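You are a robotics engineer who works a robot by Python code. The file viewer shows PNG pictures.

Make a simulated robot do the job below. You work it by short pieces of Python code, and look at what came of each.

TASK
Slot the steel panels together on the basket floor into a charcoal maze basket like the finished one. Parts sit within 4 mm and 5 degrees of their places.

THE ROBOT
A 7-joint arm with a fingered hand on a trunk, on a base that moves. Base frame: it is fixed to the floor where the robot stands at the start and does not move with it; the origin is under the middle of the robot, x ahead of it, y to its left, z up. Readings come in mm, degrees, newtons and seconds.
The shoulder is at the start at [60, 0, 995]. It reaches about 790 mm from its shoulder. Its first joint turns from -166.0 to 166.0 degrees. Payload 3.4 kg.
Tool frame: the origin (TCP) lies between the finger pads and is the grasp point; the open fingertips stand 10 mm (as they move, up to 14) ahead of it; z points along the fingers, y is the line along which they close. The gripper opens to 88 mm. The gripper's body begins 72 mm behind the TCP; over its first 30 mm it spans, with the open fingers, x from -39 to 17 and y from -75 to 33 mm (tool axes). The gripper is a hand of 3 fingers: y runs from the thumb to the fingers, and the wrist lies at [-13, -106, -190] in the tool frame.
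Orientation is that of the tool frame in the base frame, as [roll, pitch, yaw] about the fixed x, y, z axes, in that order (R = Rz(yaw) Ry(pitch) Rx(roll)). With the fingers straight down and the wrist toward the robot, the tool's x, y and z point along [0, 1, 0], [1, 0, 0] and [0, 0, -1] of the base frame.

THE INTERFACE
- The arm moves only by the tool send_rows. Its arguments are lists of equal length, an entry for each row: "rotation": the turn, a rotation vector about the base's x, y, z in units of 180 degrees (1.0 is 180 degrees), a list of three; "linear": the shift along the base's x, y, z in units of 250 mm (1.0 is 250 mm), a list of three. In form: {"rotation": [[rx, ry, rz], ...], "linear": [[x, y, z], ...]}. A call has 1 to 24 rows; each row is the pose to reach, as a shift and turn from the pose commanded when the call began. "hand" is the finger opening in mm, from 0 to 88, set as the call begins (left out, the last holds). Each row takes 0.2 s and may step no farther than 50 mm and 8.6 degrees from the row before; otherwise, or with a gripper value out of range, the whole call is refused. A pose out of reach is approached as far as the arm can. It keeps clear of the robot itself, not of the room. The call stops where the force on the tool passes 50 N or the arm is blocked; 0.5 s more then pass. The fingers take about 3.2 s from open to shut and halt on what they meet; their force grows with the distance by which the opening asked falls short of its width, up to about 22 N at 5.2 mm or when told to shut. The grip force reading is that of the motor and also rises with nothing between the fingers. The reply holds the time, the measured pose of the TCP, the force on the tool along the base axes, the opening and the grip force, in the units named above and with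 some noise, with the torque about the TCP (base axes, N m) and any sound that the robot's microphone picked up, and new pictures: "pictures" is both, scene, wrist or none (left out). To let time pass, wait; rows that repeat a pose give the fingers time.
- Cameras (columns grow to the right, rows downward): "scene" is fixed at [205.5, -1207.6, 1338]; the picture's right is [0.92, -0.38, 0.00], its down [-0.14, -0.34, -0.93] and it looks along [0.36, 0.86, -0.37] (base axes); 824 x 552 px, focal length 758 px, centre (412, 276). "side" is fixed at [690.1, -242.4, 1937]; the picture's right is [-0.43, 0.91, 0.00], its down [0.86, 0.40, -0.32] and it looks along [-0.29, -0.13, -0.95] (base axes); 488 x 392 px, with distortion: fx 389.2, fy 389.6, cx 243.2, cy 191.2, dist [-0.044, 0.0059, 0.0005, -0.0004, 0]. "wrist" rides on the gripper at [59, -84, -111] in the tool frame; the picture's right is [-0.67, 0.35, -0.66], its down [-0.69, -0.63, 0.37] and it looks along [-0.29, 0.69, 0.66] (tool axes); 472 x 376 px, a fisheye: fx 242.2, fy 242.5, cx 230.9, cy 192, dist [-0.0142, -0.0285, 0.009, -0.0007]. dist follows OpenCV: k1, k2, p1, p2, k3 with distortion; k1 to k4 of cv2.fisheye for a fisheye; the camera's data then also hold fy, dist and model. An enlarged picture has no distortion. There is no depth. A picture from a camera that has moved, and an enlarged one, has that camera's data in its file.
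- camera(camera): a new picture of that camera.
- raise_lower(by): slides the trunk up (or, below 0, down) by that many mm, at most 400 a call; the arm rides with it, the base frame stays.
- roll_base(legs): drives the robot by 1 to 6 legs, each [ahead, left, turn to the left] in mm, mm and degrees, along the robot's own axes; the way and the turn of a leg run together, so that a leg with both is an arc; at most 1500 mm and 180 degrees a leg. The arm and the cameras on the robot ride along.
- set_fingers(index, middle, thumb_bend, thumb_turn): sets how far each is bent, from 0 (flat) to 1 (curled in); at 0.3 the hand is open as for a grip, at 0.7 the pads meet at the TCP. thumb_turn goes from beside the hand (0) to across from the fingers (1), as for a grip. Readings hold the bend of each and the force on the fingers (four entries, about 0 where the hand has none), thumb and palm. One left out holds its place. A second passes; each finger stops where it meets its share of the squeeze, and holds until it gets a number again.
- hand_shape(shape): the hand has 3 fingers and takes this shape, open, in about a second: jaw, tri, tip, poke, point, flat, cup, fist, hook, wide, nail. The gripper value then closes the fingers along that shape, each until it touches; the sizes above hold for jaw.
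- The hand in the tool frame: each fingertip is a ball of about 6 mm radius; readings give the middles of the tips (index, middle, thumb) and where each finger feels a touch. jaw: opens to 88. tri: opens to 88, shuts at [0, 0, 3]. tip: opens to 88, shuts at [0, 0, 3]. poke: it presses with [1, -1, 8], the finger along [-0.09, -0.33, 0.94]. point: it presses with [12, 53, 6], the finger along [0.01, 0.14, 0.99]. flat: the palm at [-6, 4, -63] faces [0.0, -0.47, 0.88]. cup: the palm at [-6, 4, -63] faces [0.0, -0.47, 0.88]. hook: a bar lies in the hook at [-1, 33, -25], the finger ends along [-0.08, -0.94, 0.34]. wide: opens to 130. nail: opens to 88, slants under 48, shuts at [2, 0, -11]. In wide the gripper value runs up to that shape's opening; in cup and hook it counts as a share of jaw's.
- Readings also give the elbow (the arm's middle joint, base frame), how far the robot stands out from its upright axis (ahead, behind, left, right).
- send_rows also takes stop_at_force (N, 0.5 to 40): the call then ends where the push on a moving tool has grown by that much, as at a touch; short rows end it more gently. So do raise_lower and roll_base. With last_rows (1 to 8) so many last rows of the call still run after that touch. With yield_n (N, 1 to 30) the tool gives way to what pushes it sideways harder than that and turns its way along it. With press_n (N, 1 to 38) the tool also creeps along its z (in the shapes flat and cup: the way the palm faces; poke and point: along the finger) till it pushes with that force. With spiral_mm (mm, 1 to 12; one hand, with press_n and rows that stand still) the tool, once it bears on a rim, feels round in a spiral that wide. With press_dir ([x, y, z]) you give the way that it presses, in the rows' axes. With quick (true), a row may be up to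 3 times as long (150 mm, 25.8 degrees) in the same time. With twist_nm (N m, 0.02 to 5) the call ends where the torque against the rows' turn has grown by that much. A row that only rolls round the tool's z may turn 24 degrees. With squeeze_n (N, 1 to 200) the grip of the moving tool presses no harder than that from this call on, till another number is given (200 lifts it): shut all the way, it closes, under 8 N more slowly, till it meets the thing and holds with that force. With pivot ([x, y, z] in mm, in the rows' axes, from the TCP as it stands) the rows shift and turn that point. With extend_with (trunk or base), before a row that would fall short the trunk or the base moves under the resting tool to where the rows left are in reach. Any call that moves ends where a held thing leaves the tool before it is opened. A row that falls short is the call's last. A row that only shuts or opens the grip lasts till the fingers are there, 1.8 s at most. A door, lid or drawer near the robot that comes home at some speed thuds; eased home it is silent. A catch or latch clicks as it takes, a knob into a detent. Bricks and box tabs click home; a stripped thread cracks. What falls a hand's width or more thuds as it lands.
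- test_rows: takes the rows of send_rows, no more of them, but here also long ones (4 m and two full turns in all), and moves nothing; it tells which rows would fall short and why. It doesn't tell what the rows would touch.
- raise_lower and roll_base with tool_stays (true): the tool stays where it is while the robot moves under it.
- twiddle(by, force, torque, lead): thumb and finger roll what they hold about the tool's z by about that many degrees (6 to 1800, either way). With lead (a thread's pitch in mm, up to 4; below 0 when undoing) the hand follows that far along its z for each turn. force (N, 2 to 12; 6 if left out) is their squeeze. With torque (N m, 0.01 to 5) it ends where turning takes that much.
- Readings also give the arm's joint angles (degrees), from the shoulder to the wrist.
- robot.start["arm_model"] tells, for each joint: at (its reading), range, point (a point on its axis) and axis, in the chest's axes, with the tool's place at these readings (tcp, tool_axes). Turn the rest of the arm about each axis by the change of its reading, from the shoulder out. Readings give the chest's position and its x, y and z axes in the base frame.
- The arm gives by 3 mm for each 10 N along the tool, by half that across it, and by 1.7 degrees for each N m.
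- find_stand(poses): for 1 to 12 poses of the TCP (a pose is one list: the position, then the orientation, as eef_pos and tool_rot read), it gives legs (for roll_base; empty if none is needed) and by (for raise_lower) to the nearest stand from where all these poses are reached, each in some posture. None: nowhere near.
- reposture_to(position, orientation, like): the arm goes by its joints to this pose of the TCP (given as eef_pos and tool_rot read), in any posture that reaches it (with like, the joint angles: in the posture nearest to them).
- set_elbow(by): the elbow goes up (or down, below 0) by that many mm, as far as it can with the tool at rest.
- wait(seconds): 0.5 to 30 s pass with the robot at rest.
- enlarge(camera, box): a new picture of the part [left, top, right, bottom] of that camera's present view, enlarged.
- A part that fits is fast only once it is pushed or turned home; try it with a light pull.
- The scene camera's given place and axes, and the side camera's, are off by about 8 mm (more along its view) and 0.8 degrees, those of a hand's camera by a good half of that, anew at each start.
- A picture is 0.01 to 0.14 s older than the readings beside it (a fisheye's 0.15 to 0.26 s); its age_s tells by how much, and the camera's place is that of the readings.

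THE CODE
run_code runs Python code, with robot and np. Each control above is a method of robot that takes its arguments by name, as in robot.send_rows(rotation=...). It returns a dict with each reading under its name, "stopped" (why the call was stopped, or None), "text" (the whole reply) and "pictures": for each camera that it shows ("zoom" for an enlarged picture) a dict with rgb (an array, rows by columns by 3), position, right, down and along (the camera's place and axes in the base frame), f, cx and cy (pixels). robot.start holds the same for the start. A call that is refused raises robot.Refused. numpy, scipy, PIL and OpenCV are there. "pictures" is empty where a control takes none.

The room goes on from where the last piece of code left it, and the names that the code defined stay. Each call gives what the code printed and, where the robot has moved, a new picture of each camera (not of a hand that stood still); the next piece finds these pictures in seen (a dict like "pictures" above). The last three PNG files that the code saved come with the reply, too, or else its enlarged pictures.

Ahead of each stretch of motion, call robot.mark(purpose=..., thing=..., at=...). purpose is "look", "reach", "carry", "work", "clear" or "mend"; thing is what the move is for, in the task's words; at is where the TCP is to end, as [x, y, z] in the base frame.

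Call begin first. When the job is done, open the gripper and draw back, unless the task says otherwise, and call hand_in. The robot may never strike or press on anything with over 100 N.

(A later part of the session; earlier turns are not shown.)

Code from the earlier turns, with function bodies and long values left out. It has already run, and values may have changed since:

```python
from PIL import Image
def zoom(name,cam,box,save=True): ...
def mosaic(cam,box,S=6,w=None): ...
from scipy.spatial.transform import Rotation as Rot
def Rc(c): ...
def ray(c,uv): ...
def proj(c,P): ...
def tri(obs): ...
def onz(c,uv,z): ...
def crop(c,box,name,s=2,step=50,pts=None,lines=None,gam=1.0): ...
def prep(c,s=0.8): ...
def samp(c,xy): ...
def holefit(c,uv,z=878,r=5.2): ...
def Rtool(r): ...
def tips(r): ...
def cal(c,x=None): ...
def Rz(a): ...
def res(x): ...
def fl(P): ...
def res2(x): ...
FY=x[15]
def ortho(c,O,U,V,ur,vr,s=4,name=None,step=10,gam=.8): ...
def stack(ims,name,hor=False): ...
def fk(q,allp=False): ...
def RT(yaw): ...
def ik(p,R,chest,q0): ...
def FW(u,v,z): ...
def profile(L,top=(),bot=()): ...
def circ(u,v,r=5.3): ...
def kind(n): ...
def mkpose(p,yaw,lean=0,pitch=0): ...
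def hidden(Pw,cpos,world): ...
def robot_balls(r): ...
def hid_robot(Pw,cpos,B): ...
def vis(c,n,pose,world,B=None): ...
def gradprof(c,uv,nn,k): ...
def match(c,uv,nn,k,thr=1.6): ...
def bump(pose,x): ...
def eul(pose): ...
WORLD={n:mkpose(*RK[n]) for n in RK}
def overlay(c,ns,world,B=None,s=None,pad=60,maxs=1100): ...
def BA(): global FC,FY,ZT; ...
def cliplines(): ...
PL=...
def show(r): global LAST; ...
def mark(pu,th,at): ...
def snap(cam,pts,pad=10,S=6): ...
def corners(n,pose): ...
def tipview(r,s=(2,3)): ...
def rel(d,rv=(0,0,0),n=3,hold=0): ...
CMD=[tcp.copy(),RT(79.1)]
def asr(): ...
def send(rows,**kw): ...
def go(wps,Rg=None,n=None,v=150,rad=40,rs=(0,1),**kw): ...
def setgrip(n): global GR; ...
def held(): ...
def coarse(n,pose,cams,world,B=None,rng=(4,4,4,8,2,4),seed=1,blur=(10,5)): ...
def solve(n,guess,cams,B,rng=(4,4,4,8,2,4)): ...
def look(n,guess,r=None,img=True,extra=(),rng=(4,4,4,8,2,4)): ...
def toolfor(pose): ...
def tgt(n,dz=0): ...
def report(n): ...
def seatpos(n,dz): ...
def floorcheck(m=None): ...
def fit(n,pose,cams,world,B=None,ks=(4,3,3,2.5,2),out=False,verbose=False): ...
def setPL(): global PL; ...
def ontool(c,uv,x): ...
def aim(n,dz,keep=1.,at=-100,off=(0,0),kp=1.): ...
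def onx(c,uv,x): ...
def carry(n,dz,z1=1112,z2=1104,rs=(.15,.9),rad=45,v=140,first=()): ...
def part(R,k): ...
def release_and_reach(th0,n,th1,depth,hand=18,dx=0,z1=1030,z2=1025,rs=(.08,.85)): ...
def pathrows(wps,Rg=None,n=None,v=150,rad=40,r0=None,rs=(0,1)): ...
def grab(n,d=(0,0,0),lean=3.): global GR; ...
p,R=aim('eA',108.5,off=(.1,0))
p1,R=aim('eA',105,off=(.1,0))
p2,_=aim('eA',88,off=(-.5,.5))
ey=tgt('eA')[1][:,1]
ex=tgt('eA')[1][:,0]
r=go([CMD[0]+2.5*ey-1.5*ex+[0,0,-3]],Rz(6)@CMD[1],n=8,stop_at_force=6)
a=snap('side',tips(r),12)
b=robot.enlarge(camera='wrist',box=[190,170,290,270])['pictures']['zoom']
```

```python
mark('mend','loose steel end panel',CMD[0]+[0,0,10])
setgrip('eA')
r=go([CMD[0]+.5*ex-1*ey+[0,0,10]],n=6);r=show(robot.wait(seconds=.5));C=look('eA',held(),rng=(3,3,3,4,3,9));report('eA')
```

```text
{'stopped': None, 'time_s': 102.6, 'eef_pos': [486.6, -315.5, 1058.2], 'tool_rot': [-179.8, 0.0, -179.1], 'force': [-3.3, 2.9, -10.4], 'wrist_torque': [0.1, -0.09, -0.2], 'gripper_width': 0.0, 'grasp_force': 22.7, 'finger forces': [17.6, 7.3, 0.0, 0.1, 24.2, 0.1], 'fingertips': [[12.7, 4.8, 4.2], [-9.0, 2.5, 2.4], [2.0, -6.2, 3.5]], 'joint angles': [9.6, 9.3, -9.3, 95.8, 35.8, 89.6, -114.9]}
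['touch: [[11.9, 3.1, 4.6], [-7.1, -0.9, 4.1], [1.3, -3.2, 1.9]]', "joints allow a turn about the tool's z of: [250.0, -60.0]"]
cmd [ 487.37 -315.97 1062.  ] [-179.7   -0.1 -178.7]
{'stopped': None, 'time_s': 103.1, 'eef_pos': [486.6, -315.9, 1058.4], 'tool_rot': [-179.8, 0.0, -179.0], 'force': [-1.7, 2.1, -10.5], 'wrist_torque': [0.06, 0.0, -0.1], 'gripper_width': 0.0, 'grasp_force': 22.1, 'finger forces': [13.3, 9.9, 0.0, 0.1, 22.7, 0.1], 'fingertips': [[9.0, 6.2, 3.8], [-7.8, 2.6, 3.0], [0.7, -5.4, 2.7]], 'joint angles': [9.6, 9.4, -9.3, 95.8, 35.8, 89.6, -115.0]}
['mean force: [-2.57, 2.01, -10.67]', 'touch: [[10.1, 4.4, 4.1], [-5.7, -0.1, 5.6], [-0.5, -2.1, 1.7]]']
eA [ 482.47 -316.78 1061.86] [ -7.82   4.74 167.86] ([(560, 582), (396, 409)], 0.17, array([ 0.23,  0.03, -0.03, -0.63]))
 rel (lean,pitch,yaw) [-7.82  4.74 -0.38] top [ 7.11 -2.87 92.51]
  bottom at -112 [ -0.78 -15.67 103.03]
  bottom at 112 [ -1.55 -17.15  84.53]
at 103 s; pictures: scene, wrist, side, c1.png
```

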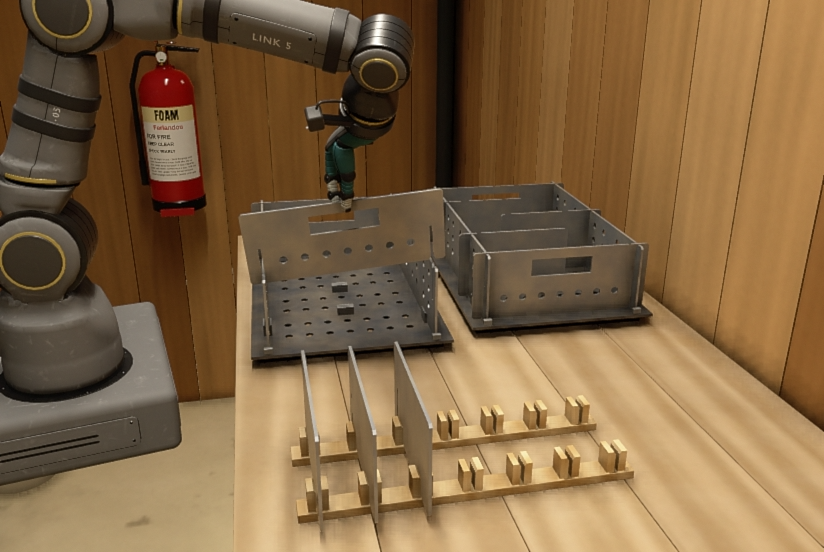

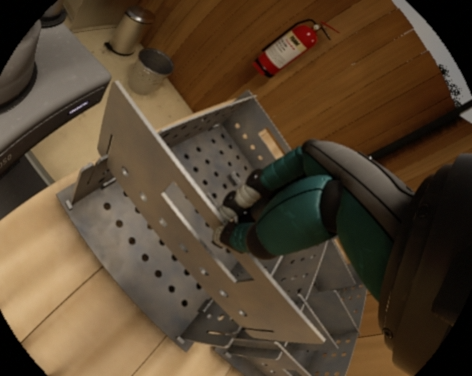

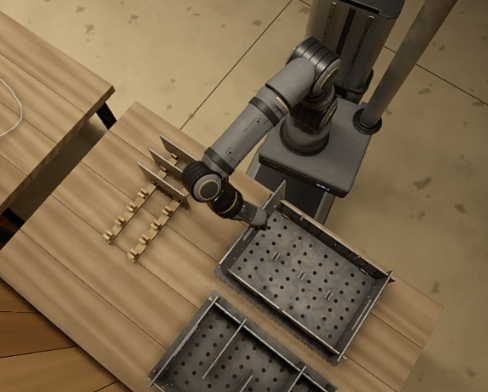

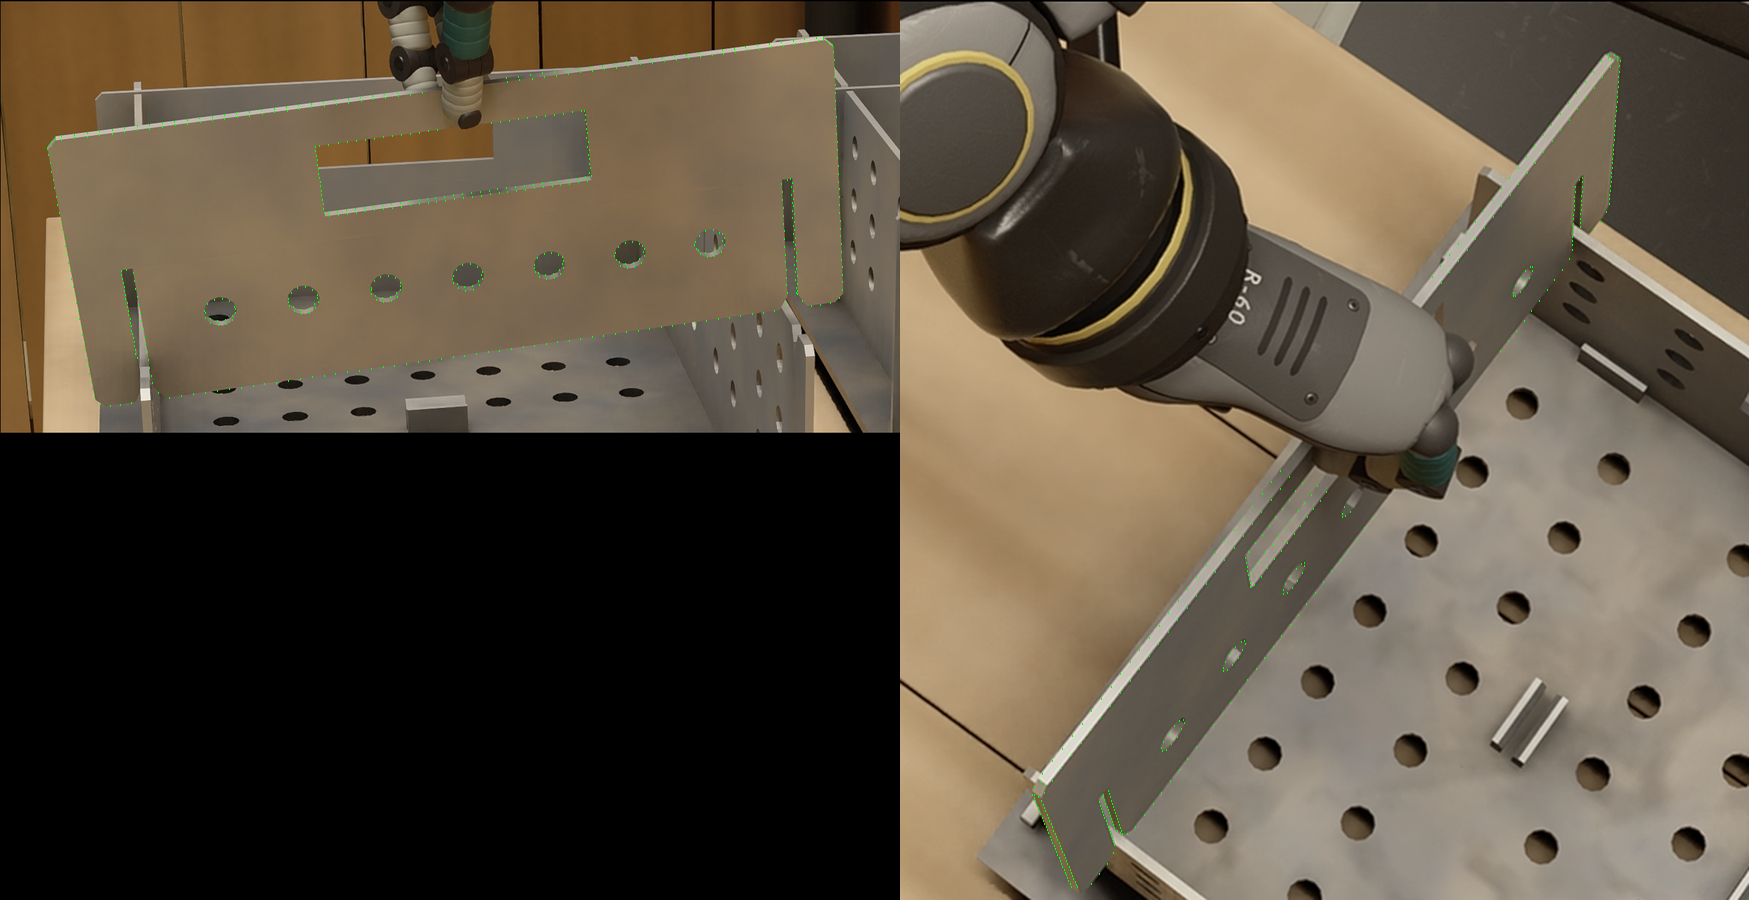

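```python
for n in('L1','L2'):
    look(n,WORLD[n],img=False,rng=(2,2,3,2,1.5,1));report(n)
a=snap('scene',[FW(-112,-172,130),FW(-112,-190,0)],10);b=snap('scene',[FW(112,-172,130),FW(112,-190,0)],10)
stack([Image.fromarray(x['rgb']) for x in(a,b)],'c1',True)
```

```text
L1 [ 633.51 -175.5   969.49] [-0.04 -0.01 78.18] ([(279, 322), (568, 623)], 0.22, array([-0.15,  0.4 ,  0.33, -0.01]))
 rel (lean,pitch,yaw) [-0.04 -0.01 -0.06] top [-0.64  0.03  0.15]
  bottom at -129 [-0.62  0.1   0.12]
  bottom at 129 [-0.62 -0.19  0.17]
L2 [ 414.73 -129.71  969.6 ] [ 0.23  0.09 78.3 ] ([(289, 365), (757, 763)], 0.16, array([ 0.22, -0.16,  0.03,  0.02]))
 rel (lean,pitch,yaw) [0.23 0.09 0.06] top [-0.4  -0.45  0.25]
  bottom at -129 [-0.55 -0.18  0.45]
  bottom at 129 [-0.55  0.09  0.06]
at 103 s; pictures: c1.png
```

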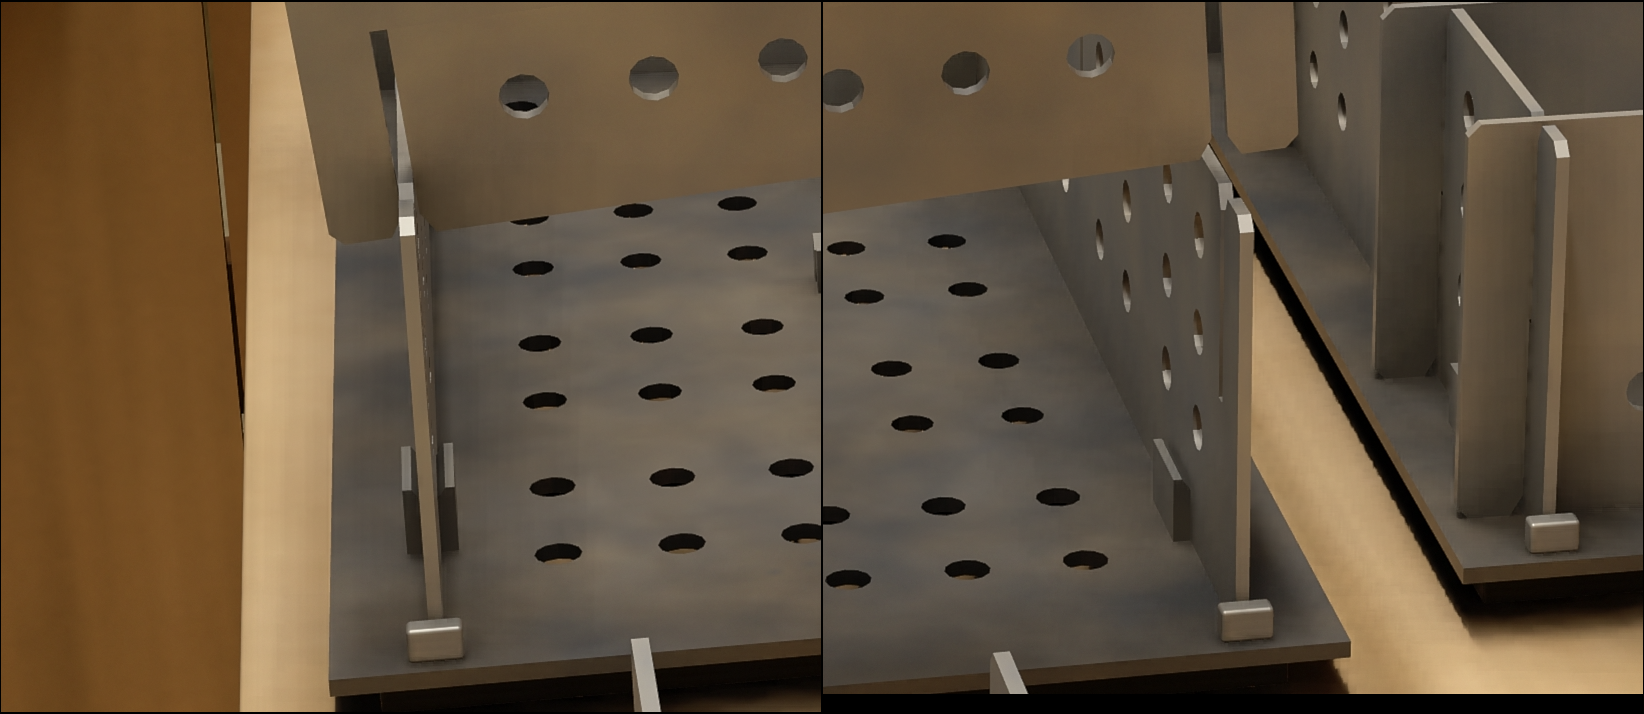

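```python
setgrip('eA')
Rp=Rot.from_rotvec(np.radians(-2.5)*ey).as_matrix()
r=go([CMD[0]-3*ex+[0,0,-6.5],CMD[0]-5.5*ex+[0,0,-8]],Rp@CMD[1],n=8);r=show(robot.wait(seconds=.5));C=look('eA',mkpose(tgt('eA',87)[0]-3*ey,PL['eA'][1],-2,.5),rng=(3,3,4,7,3,9));report('eA')
```

```text
{'stopped': None, 'time_s': 104.9, 'eef_pos': [491.8, -316.5, 1051.3], 'tool_rot': [179.4, -2.5, -178.9], 'force': [-0.3, 0.4, -5.4], 'wrist_torque': [0.01, 0.03, 0.03], 'gripper_width': 0.0, 'grasp_force': 21.8, 'finger forces': [10.4, 10.9, 0.0, 0.0, 21.0, 0.0], 'fingertips': [[7.0, 4.6, 2.8], [-10.8, 3.5, 1.7], [-0.2, -5.5, 2.4]], 'joint angles': [9.8, 12.7, -9.3, 93.2, 36.1, 91.2, -114.2]}
['touch: [[7.7, 1.5, 3.5], [-9.9, -0.2, 2.0], [-1.2, -2.8, 1.3]]', "joints allow a turn about the tool's z of: [230.0, -50.0]"]
cmd [ 492.76 -317.09 1054.  ] [ 179.73   -2.54 -178.69]
{'stopped': None, 'time_s': 105.4, 'eef_pos': [491.7, -316.4, 1051.4], 'tool_rot': [179.4, -2.5, -178.9], 'force': [-0.5, 0.2, -5.9], 'wrist_torque': [0.05, 0.06, -0.05], 'gripper_width': 0.0, 'grasp_force': 21.7, 'finger forces': [12.2, 8.4, 0.1, 0.0, 20.2, 0.0], 'fingertips': [[3.7, 6.1, 2.9], [-10.8, 3.5, 1.7], [-1.2, -4.9, 2.1]], 'joint angles': [9.8, 12.7, -9.3, 93.2, 36.1, 91.3, -114.2]}
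['mean force: [-0.46, 0.6, -5.47]', 'touch: [[3.6, 3.6, 3.4], [-10.2, -0.5, 2.5], [-2.0, -1.7, 2.4]]']
eA [ 490.57 -316.87 1055.72] [  2.18   0.58 167.86] ([(561, 585), (371, 385)], 0.19, array([ 0.06,  0.28, -0.06, -0.72]))
 rel (lean,pitch,yaw) [ 2.18  0.58 -0.38] top [-0.84 -4.43 86.37]
  bottom at -112 [-1.81  0.11 87.58]
  bottom at 112 [-1.83 -1.36 85.32]
at 105 s; pictures: scene, wrist, side, c1.png
```

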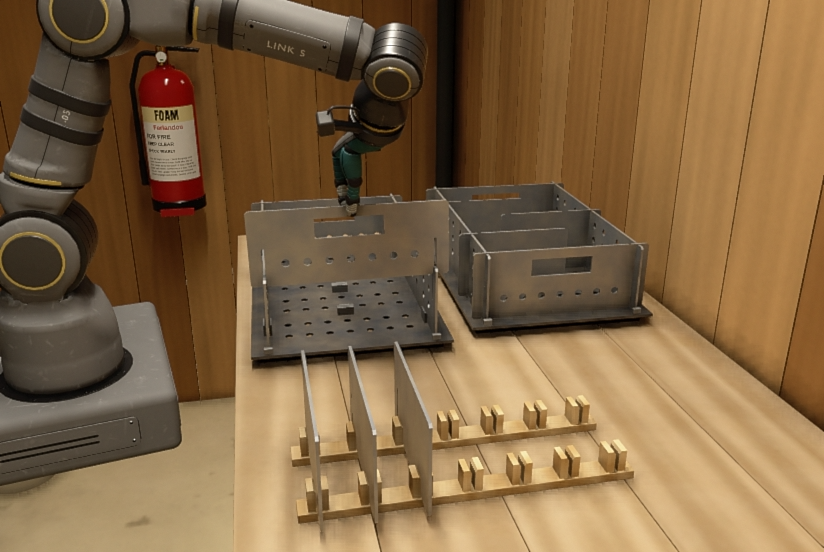

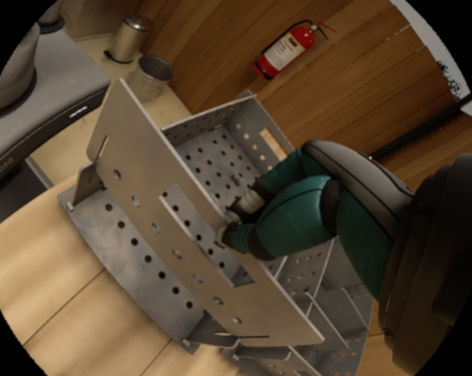

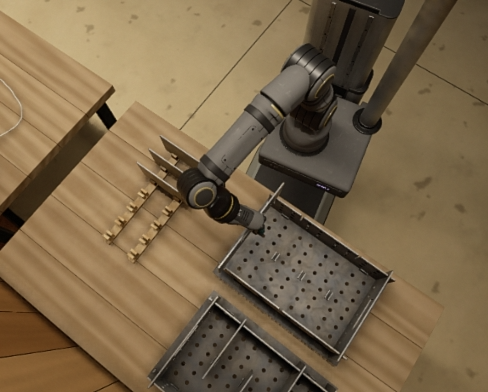

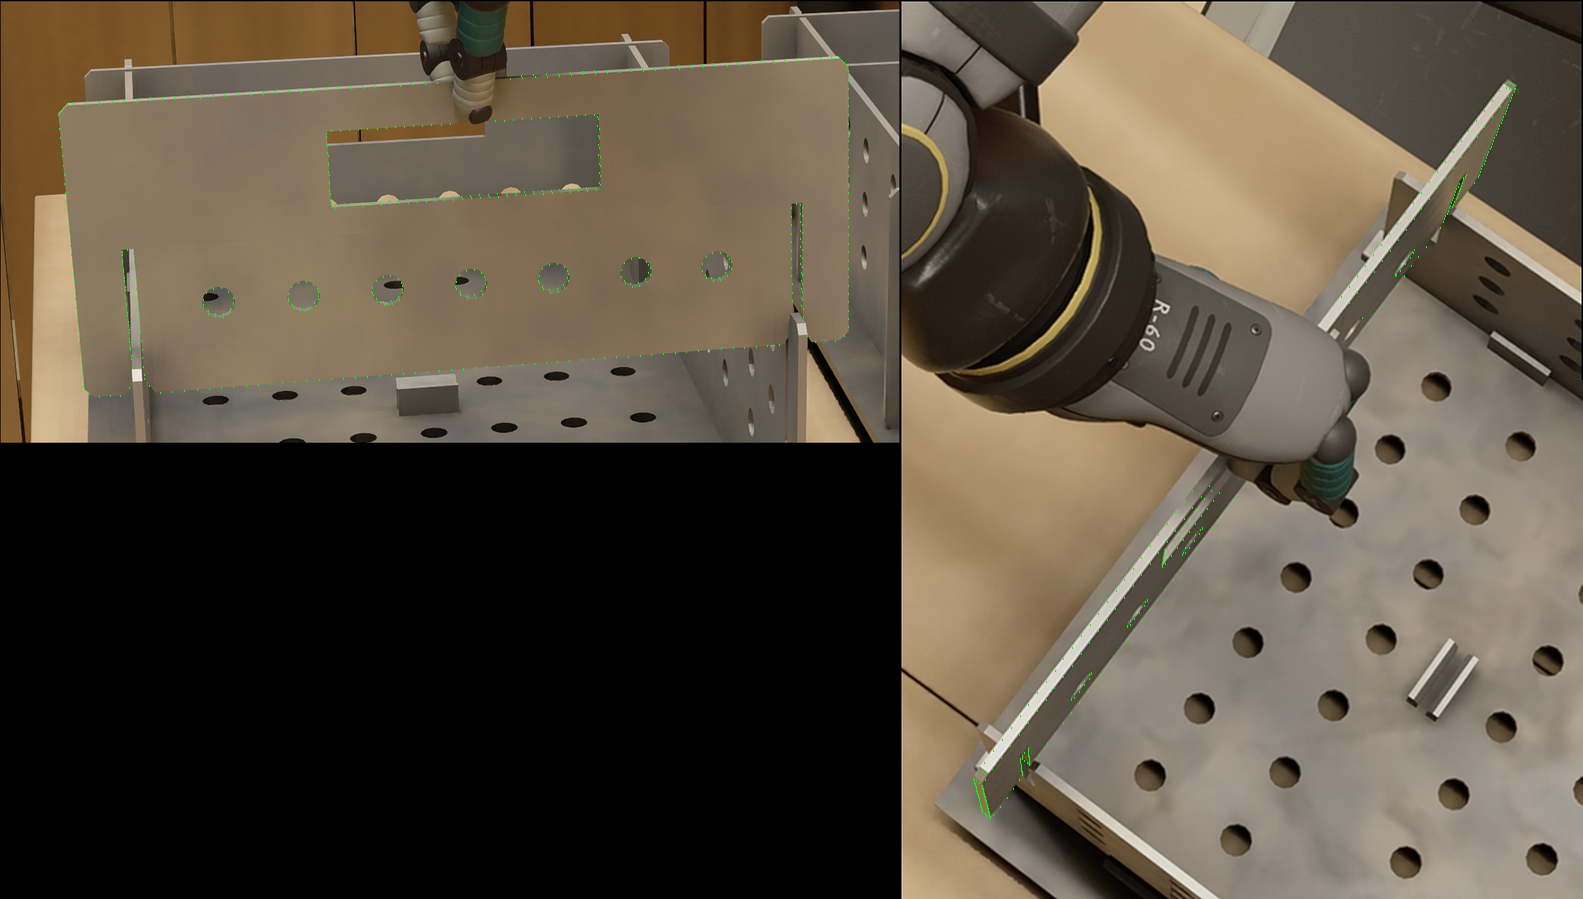

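```python
mark('carry','loose steel end panel',PL['eA'][0]+[0,0,-5])
setgrip('eA')
r=go([seatpos('eA',58)-1.3*ey-.6*ex],n=7,stop_at_force=5);C=look('eA',held(),rng=(3,3,4,4,3,6));report('eA')
```

```text
{'stopped': None, 'time_s': 107.6, 'eef_pos': [490.8, -320.9, 1023.5], 'tool_rot': [179.5, -2.3, -178.9], 'force': [-0.1, 0.0, -5.2], 'wrist_torque': [0.05, 0.01, -0.04], 'gripper_width': 0.0, 'grasp_force': 22.0, 'finger forces': [12.2, 8.9, 0.0, 0.0, 20.7, 0.1], 'fingertips': [[3.6, 6.3, 4.3], [-10.8, 3.5, 1.7], [-1.2, -4.9, 2.1]], 'joint angles': [10.3, 14.2, -9.3, 96.8, 36.3, 87.5, -117.5]}
['touch: [[3.7, 2.9, 2.3], [-10.7, 0.1, 1.7], [-2.0, -1.3, 1.5]]', "joints allow a turn about the tool's z of: [250.0, -80.0]"]
cmd [ 491.88 -319.91 1025.62] [ 179.73   -2.54 -178.69]
eA [ 489.71 -320.5  1026.88] [  0.49   3.33 168.28] ([(561, 581), (360, 386)], 0.18, array([ 0.03,  0.22, -0.04, -0.61]))
 rel (lean,pitch,yaw) [0.49 3.33 0.04] top [-0.74 -0.7  57.54]
  bottom at -112 [-6.35  0.06 64.21]
  bottom at 112 [-6.73  0.23 51.21]
at 108 s; pictures: scene, wrist, side, c1.png
```

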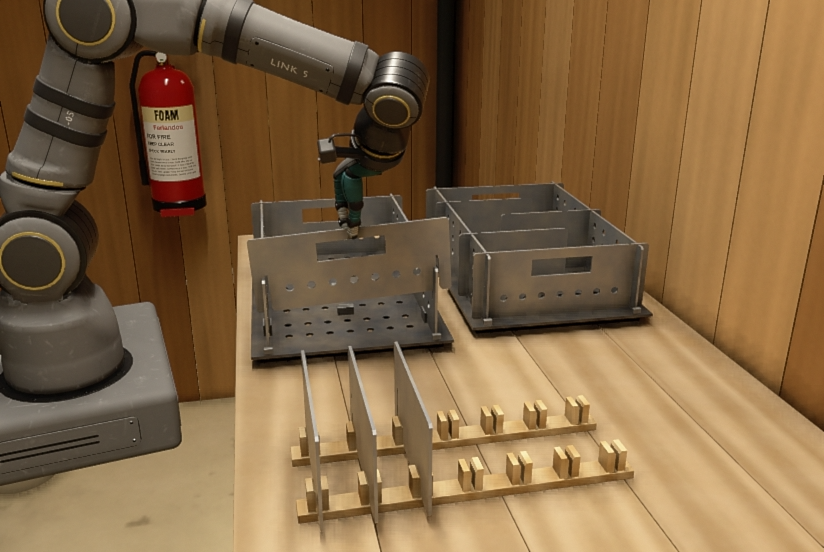

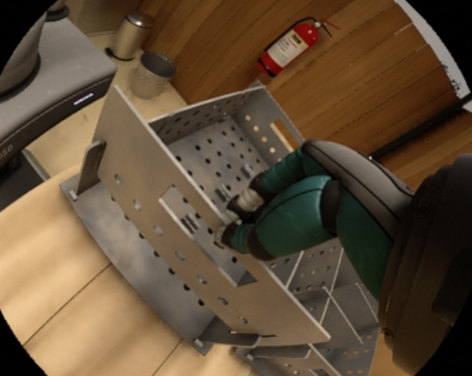

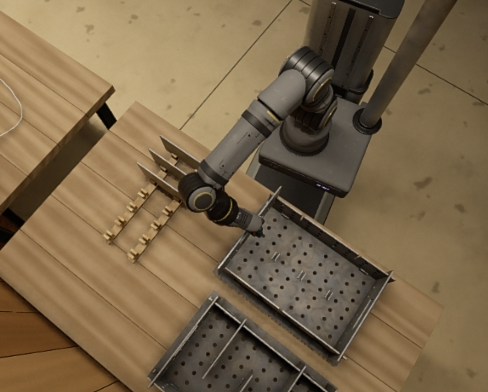

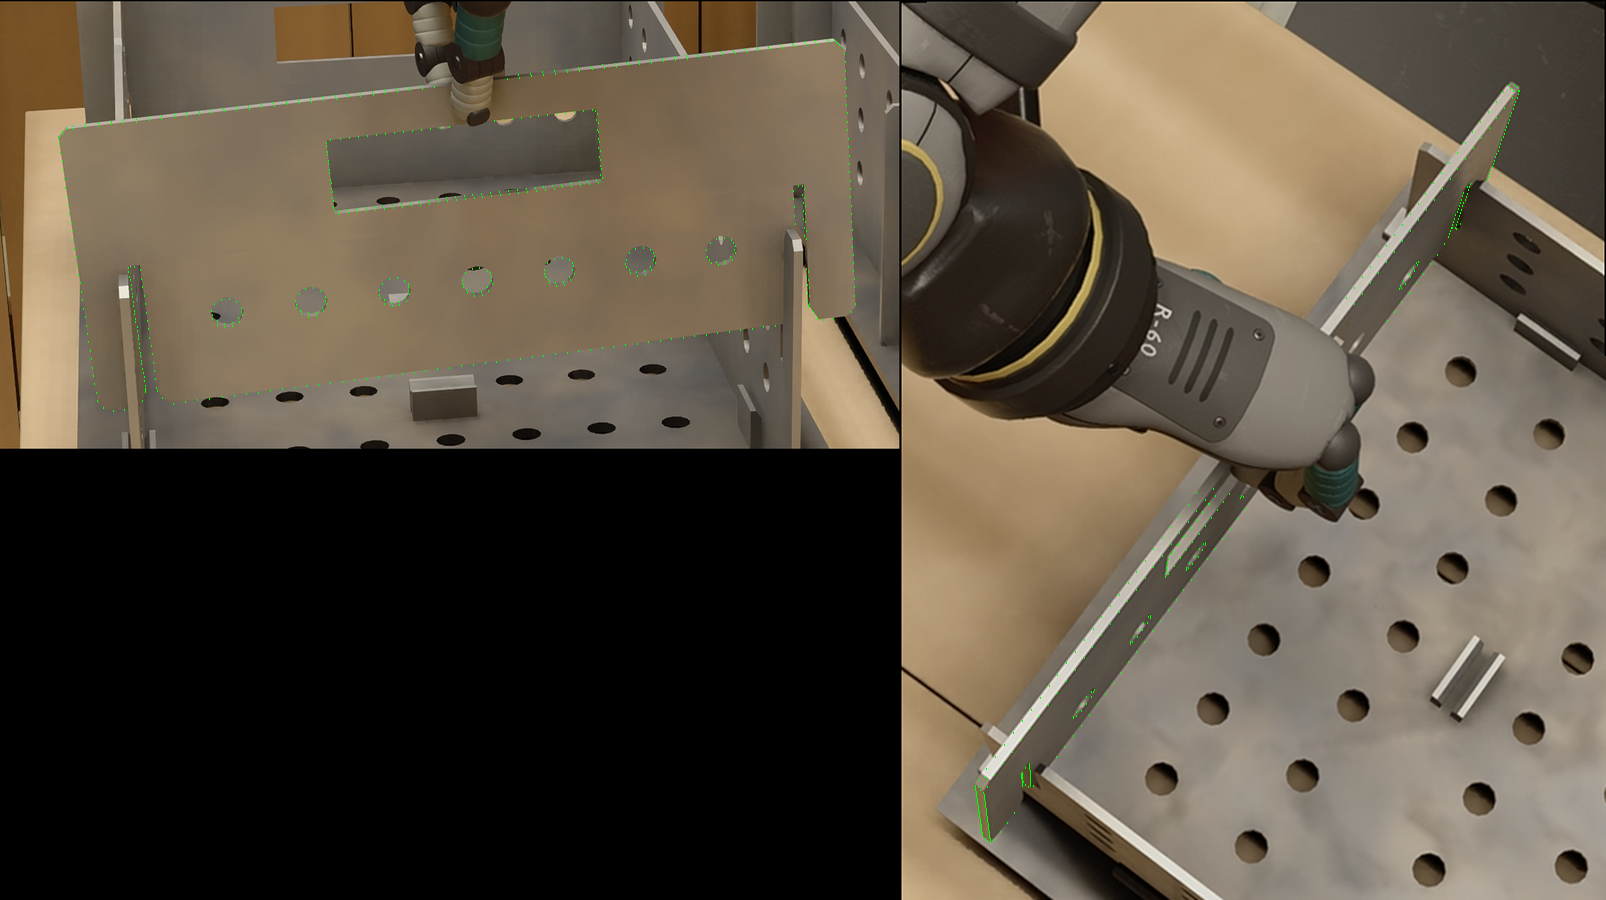

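```python
setgrip('eA')
r=go([seatpos('eA',50)-.4*ex,seatpos('eA',40)],n=8,rad=3,stop_at_force=6);C=look('eA',tgt('eA',42),rng=(3,3,9,3,3,4));report('eA')
```

```text
{'stopped': None, 'time_s': 109.6, 'eef_pos': [489.9, -321.3, 1006.8], 'tool_rot': [179.4, -2.6, -178.9], 'force': [0.5, 0.7, -5.2], 'wrist_torque': [0.03, 0.01, -0.03], 'gripper_width': 0.0, 'grasp_force': 21.5, 'finger forces': [13.4, 8.6, 0.0, 0.0, 21.1, 0.0], 'fingertips': [[4.2, 6.3, 2.8], [-10.8, 3.5, 1.7], [-1.2, -4.9, 2.1]], 'joint angles': [10.5, 15.0, -9.2, 98.8, 36.5, 85.3, -119.3]}
['touch: [[5.0, 3.0, 3.5], [-10.5, 0.5, 2.4], [-2.1, -1.9, 1.7]]', "joints allow a turn about the tool's z of: [250.0, -80.0]"]
cmd [ 490.78 -320.36 1007.99] [ 179.73   -2.54 -178.69]
eA [ 488.59 -321.28 1010.62] [ -0.04   0.46 168.26] ([(526, 546), (354, 368)], 0.2, array([ 0.03,  0.22,  0.12, -0.36]))
 rel (lean,pitch,yaw) [-0.04  0.46  0.02] top [ 0.2   0.29 41.27]
  bottom at -112 [-0.6   0.17 42.17]
  bottom at 112 [-0.61  0.26 40.38]
at 110 s; pictures: scene, wrist, side, c1.png
```

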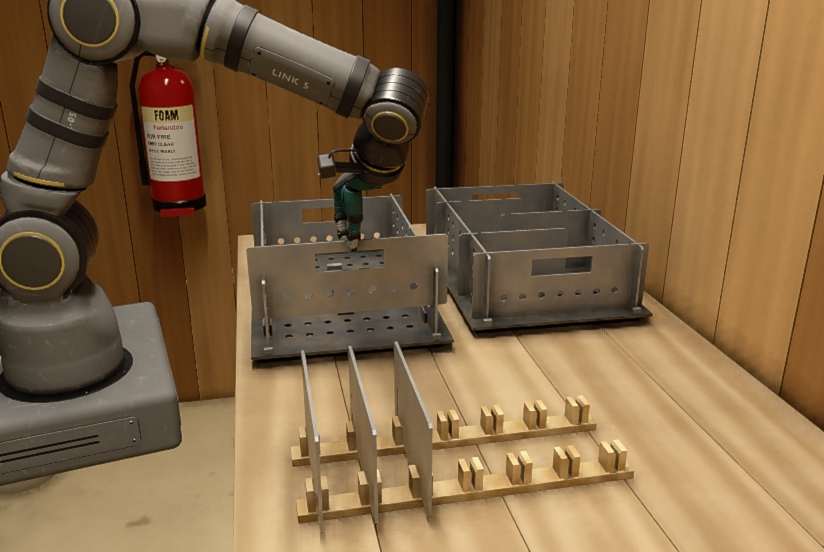

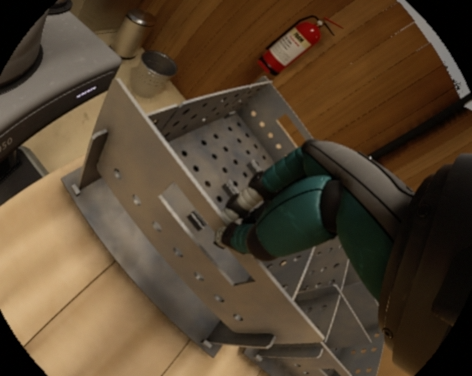

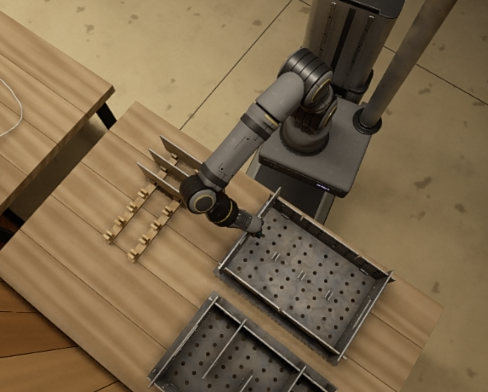

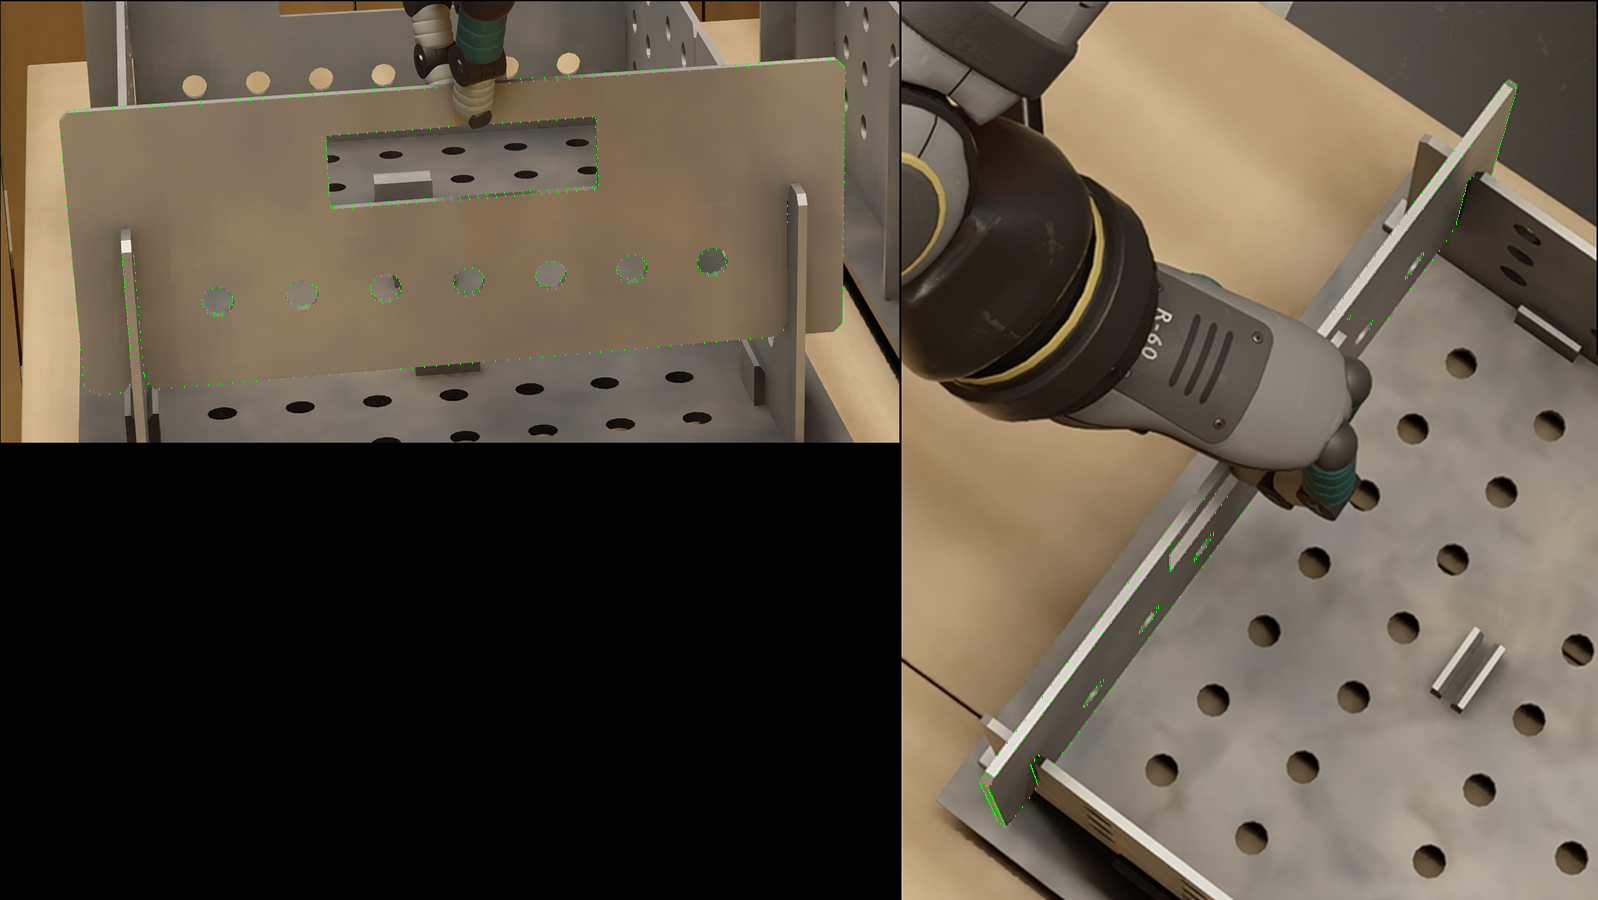

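```python
setgrip('eA')
r=go([seatpos('eA',-1.5)-.1*ex],n=10,stop_at_force=9);C=look('eA',tgt('eA'),rng=(3,3,4,3,2,2));report('eA')
```

```text
{'stopped': None, 'time_s': 111.9, 'eef_pos': [489.5, -321.0, 965.8], 'tool_rot': [179.4, -2.6, -178.9], 'force': [0.1, 0.4, -2.6], 'wrist_torque': [0.05, 0.01, -0.03], 'gripper_width': 0.0, 'grasp_force': 21.6, 'finger forces': [13.5, 8.6, 0.0, 0.0, 21.7, 0.0], 'fingertips': [[4.9, 6.0, 2.2], [-10.8, 3.5, 1.7], [-1.2, -4.9, 2.1]], 'joint angles': [10.9, 18.3, -8.7, 102.5, 37.5, 79.7, -123.4]}
['touch: [[5.0, 2.7, 3.4], [-10.2, -0.2, 1.8], [-1.7, -1.6, 1.8]]', "joints allow a turn about the tool's z of: [80.0, -110.0]"]
cmd [ 491.08 -320.13  965.2 ] [ 179.73   -2.54 -178.69]
eA [ 489.03 -320.26  969.27] [  0.95   0.   168.3 ] ([(496, 546), (321, 334)], 0.22, array([-0.03,  0.22, -0.32, -0.51]))
 rel (lean,pitch,yaw) [0.95 0.   0.06] top [-0.02 -0.8  -0.08]
  bottom at -112 [-0.03  0.74 -0.06]
  bottom at 112 [-0.03  0.98 -0.07]
at 112 s; pictures: scene, wrist, side, c1.png
```

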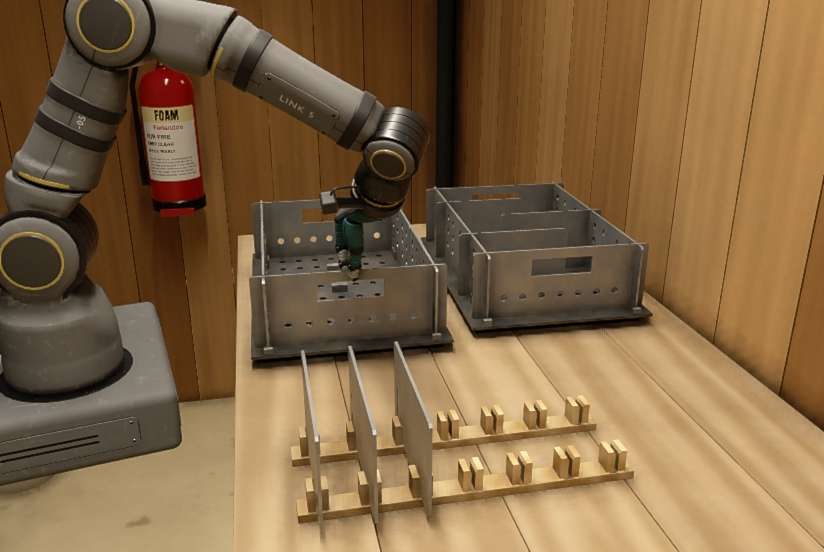

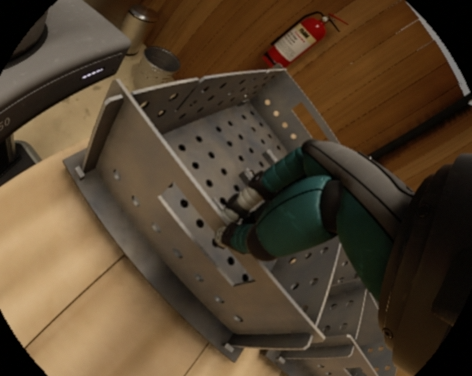

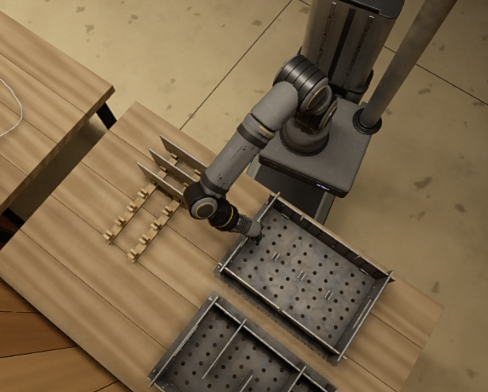

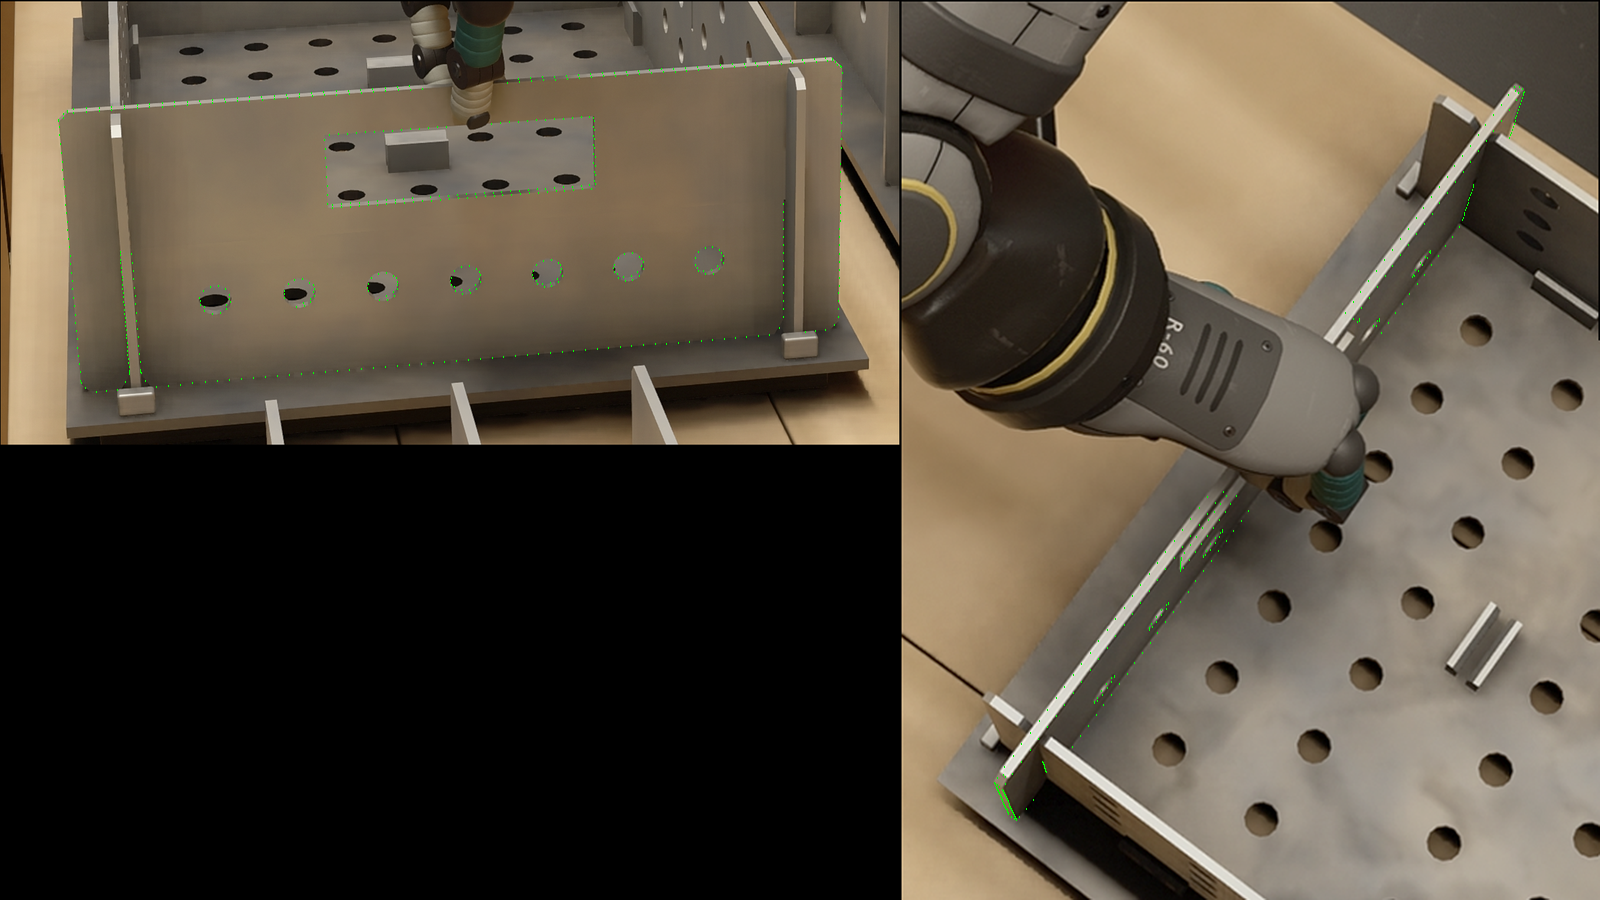

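```python
PL['b3']=(FW(-45,86-.2,100),FY+180.25);PL['b2']=(FW(45,-.2,100),FY-.25);PL['b1']=(FW(-45,-86-.2,100),FY+180.25)
CMD[0]=CMD[0]+[-1.5,-1,-1]
A2,B2=release_and_reach('loose steel end panel','b3','first steel baffle panel',12,hand=20,dx=-.5,z1=1025,z2=1025,rs=(.12,.85))
```

```text
{'stopped': None, 'time_s': 113.4, 'eef_pos': [489.4, -321.7, 964.4], 'tool_rot': [179.4, -2.3, -178.8], 'force': [-0.4, -0.1, 0.0], 'wrist_torque': [0.03, 0.01, 0.0], 'gripper_width': 20.0, 'grasp_force': 0.1, 'finger forces': [0.1, 0.0, 0.1, 0.1, 0.0, 0.0], 'fingertips': [[4.8, 14.9, 3.4], [-9.3, 15.9, 2.4], [-0.1, -16.6, 2.0]], 'joint angles': [10.9, 18.3, -8.7, 102.7, 37.4, 79.4, -123.7]}
['mean force: [0.26, -0.22, -0.02]', "joints allow a turn about the tool's z of: [80.0, -110.0]"]
cmd [ 489.58 -321.13  964.2 ] [ 179.73   -2.54 -178.69]
24 every row is in reach
fingertips at the last pose, as now bent (base frame): [[476.0, -599.0, 945.0], [473.0, -613.0, 945.0], [443.0, -597.0, 946.0]]
{'stopped': None, 'time_s': 118.6, 'eef_pos': [459.3, -600.2, 947.6], 'tool_rot': [179.7, 0.3, 79.3], 'force': [0.2, -0.2, 0.2], 'wrist_torque': [0.03, -0.01, 0.0], 'gripper_width': 20.2, 'grasp_force': 0.1, 'finger forces': [0.0, 0.1, 0.1, 0.0, 0.1, 0.0], 'fingertips': [[4.8, 14.9, 3.4], [-9.3, 15.9, 2.4], [-0.1, -16.6, 2.0]], 'joint angles': [30.3, 13.7, -24.9, 113.4, 54.7, 37.2, -82.6]}
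["joints allow a turn about the tool's z of: [20.0, -140.0]"]
cmd [ 459.53 -600.93  948.36] [180.     0.    79.24]
tips in panel [[  4.97 -14.55 -16.11]
 [ -9.12 -15.56 -15.03]
 [  0.05  16.96 -14.84]]
at 119 s; pictures: scene, wrist, side, c1.png, c2.png
```

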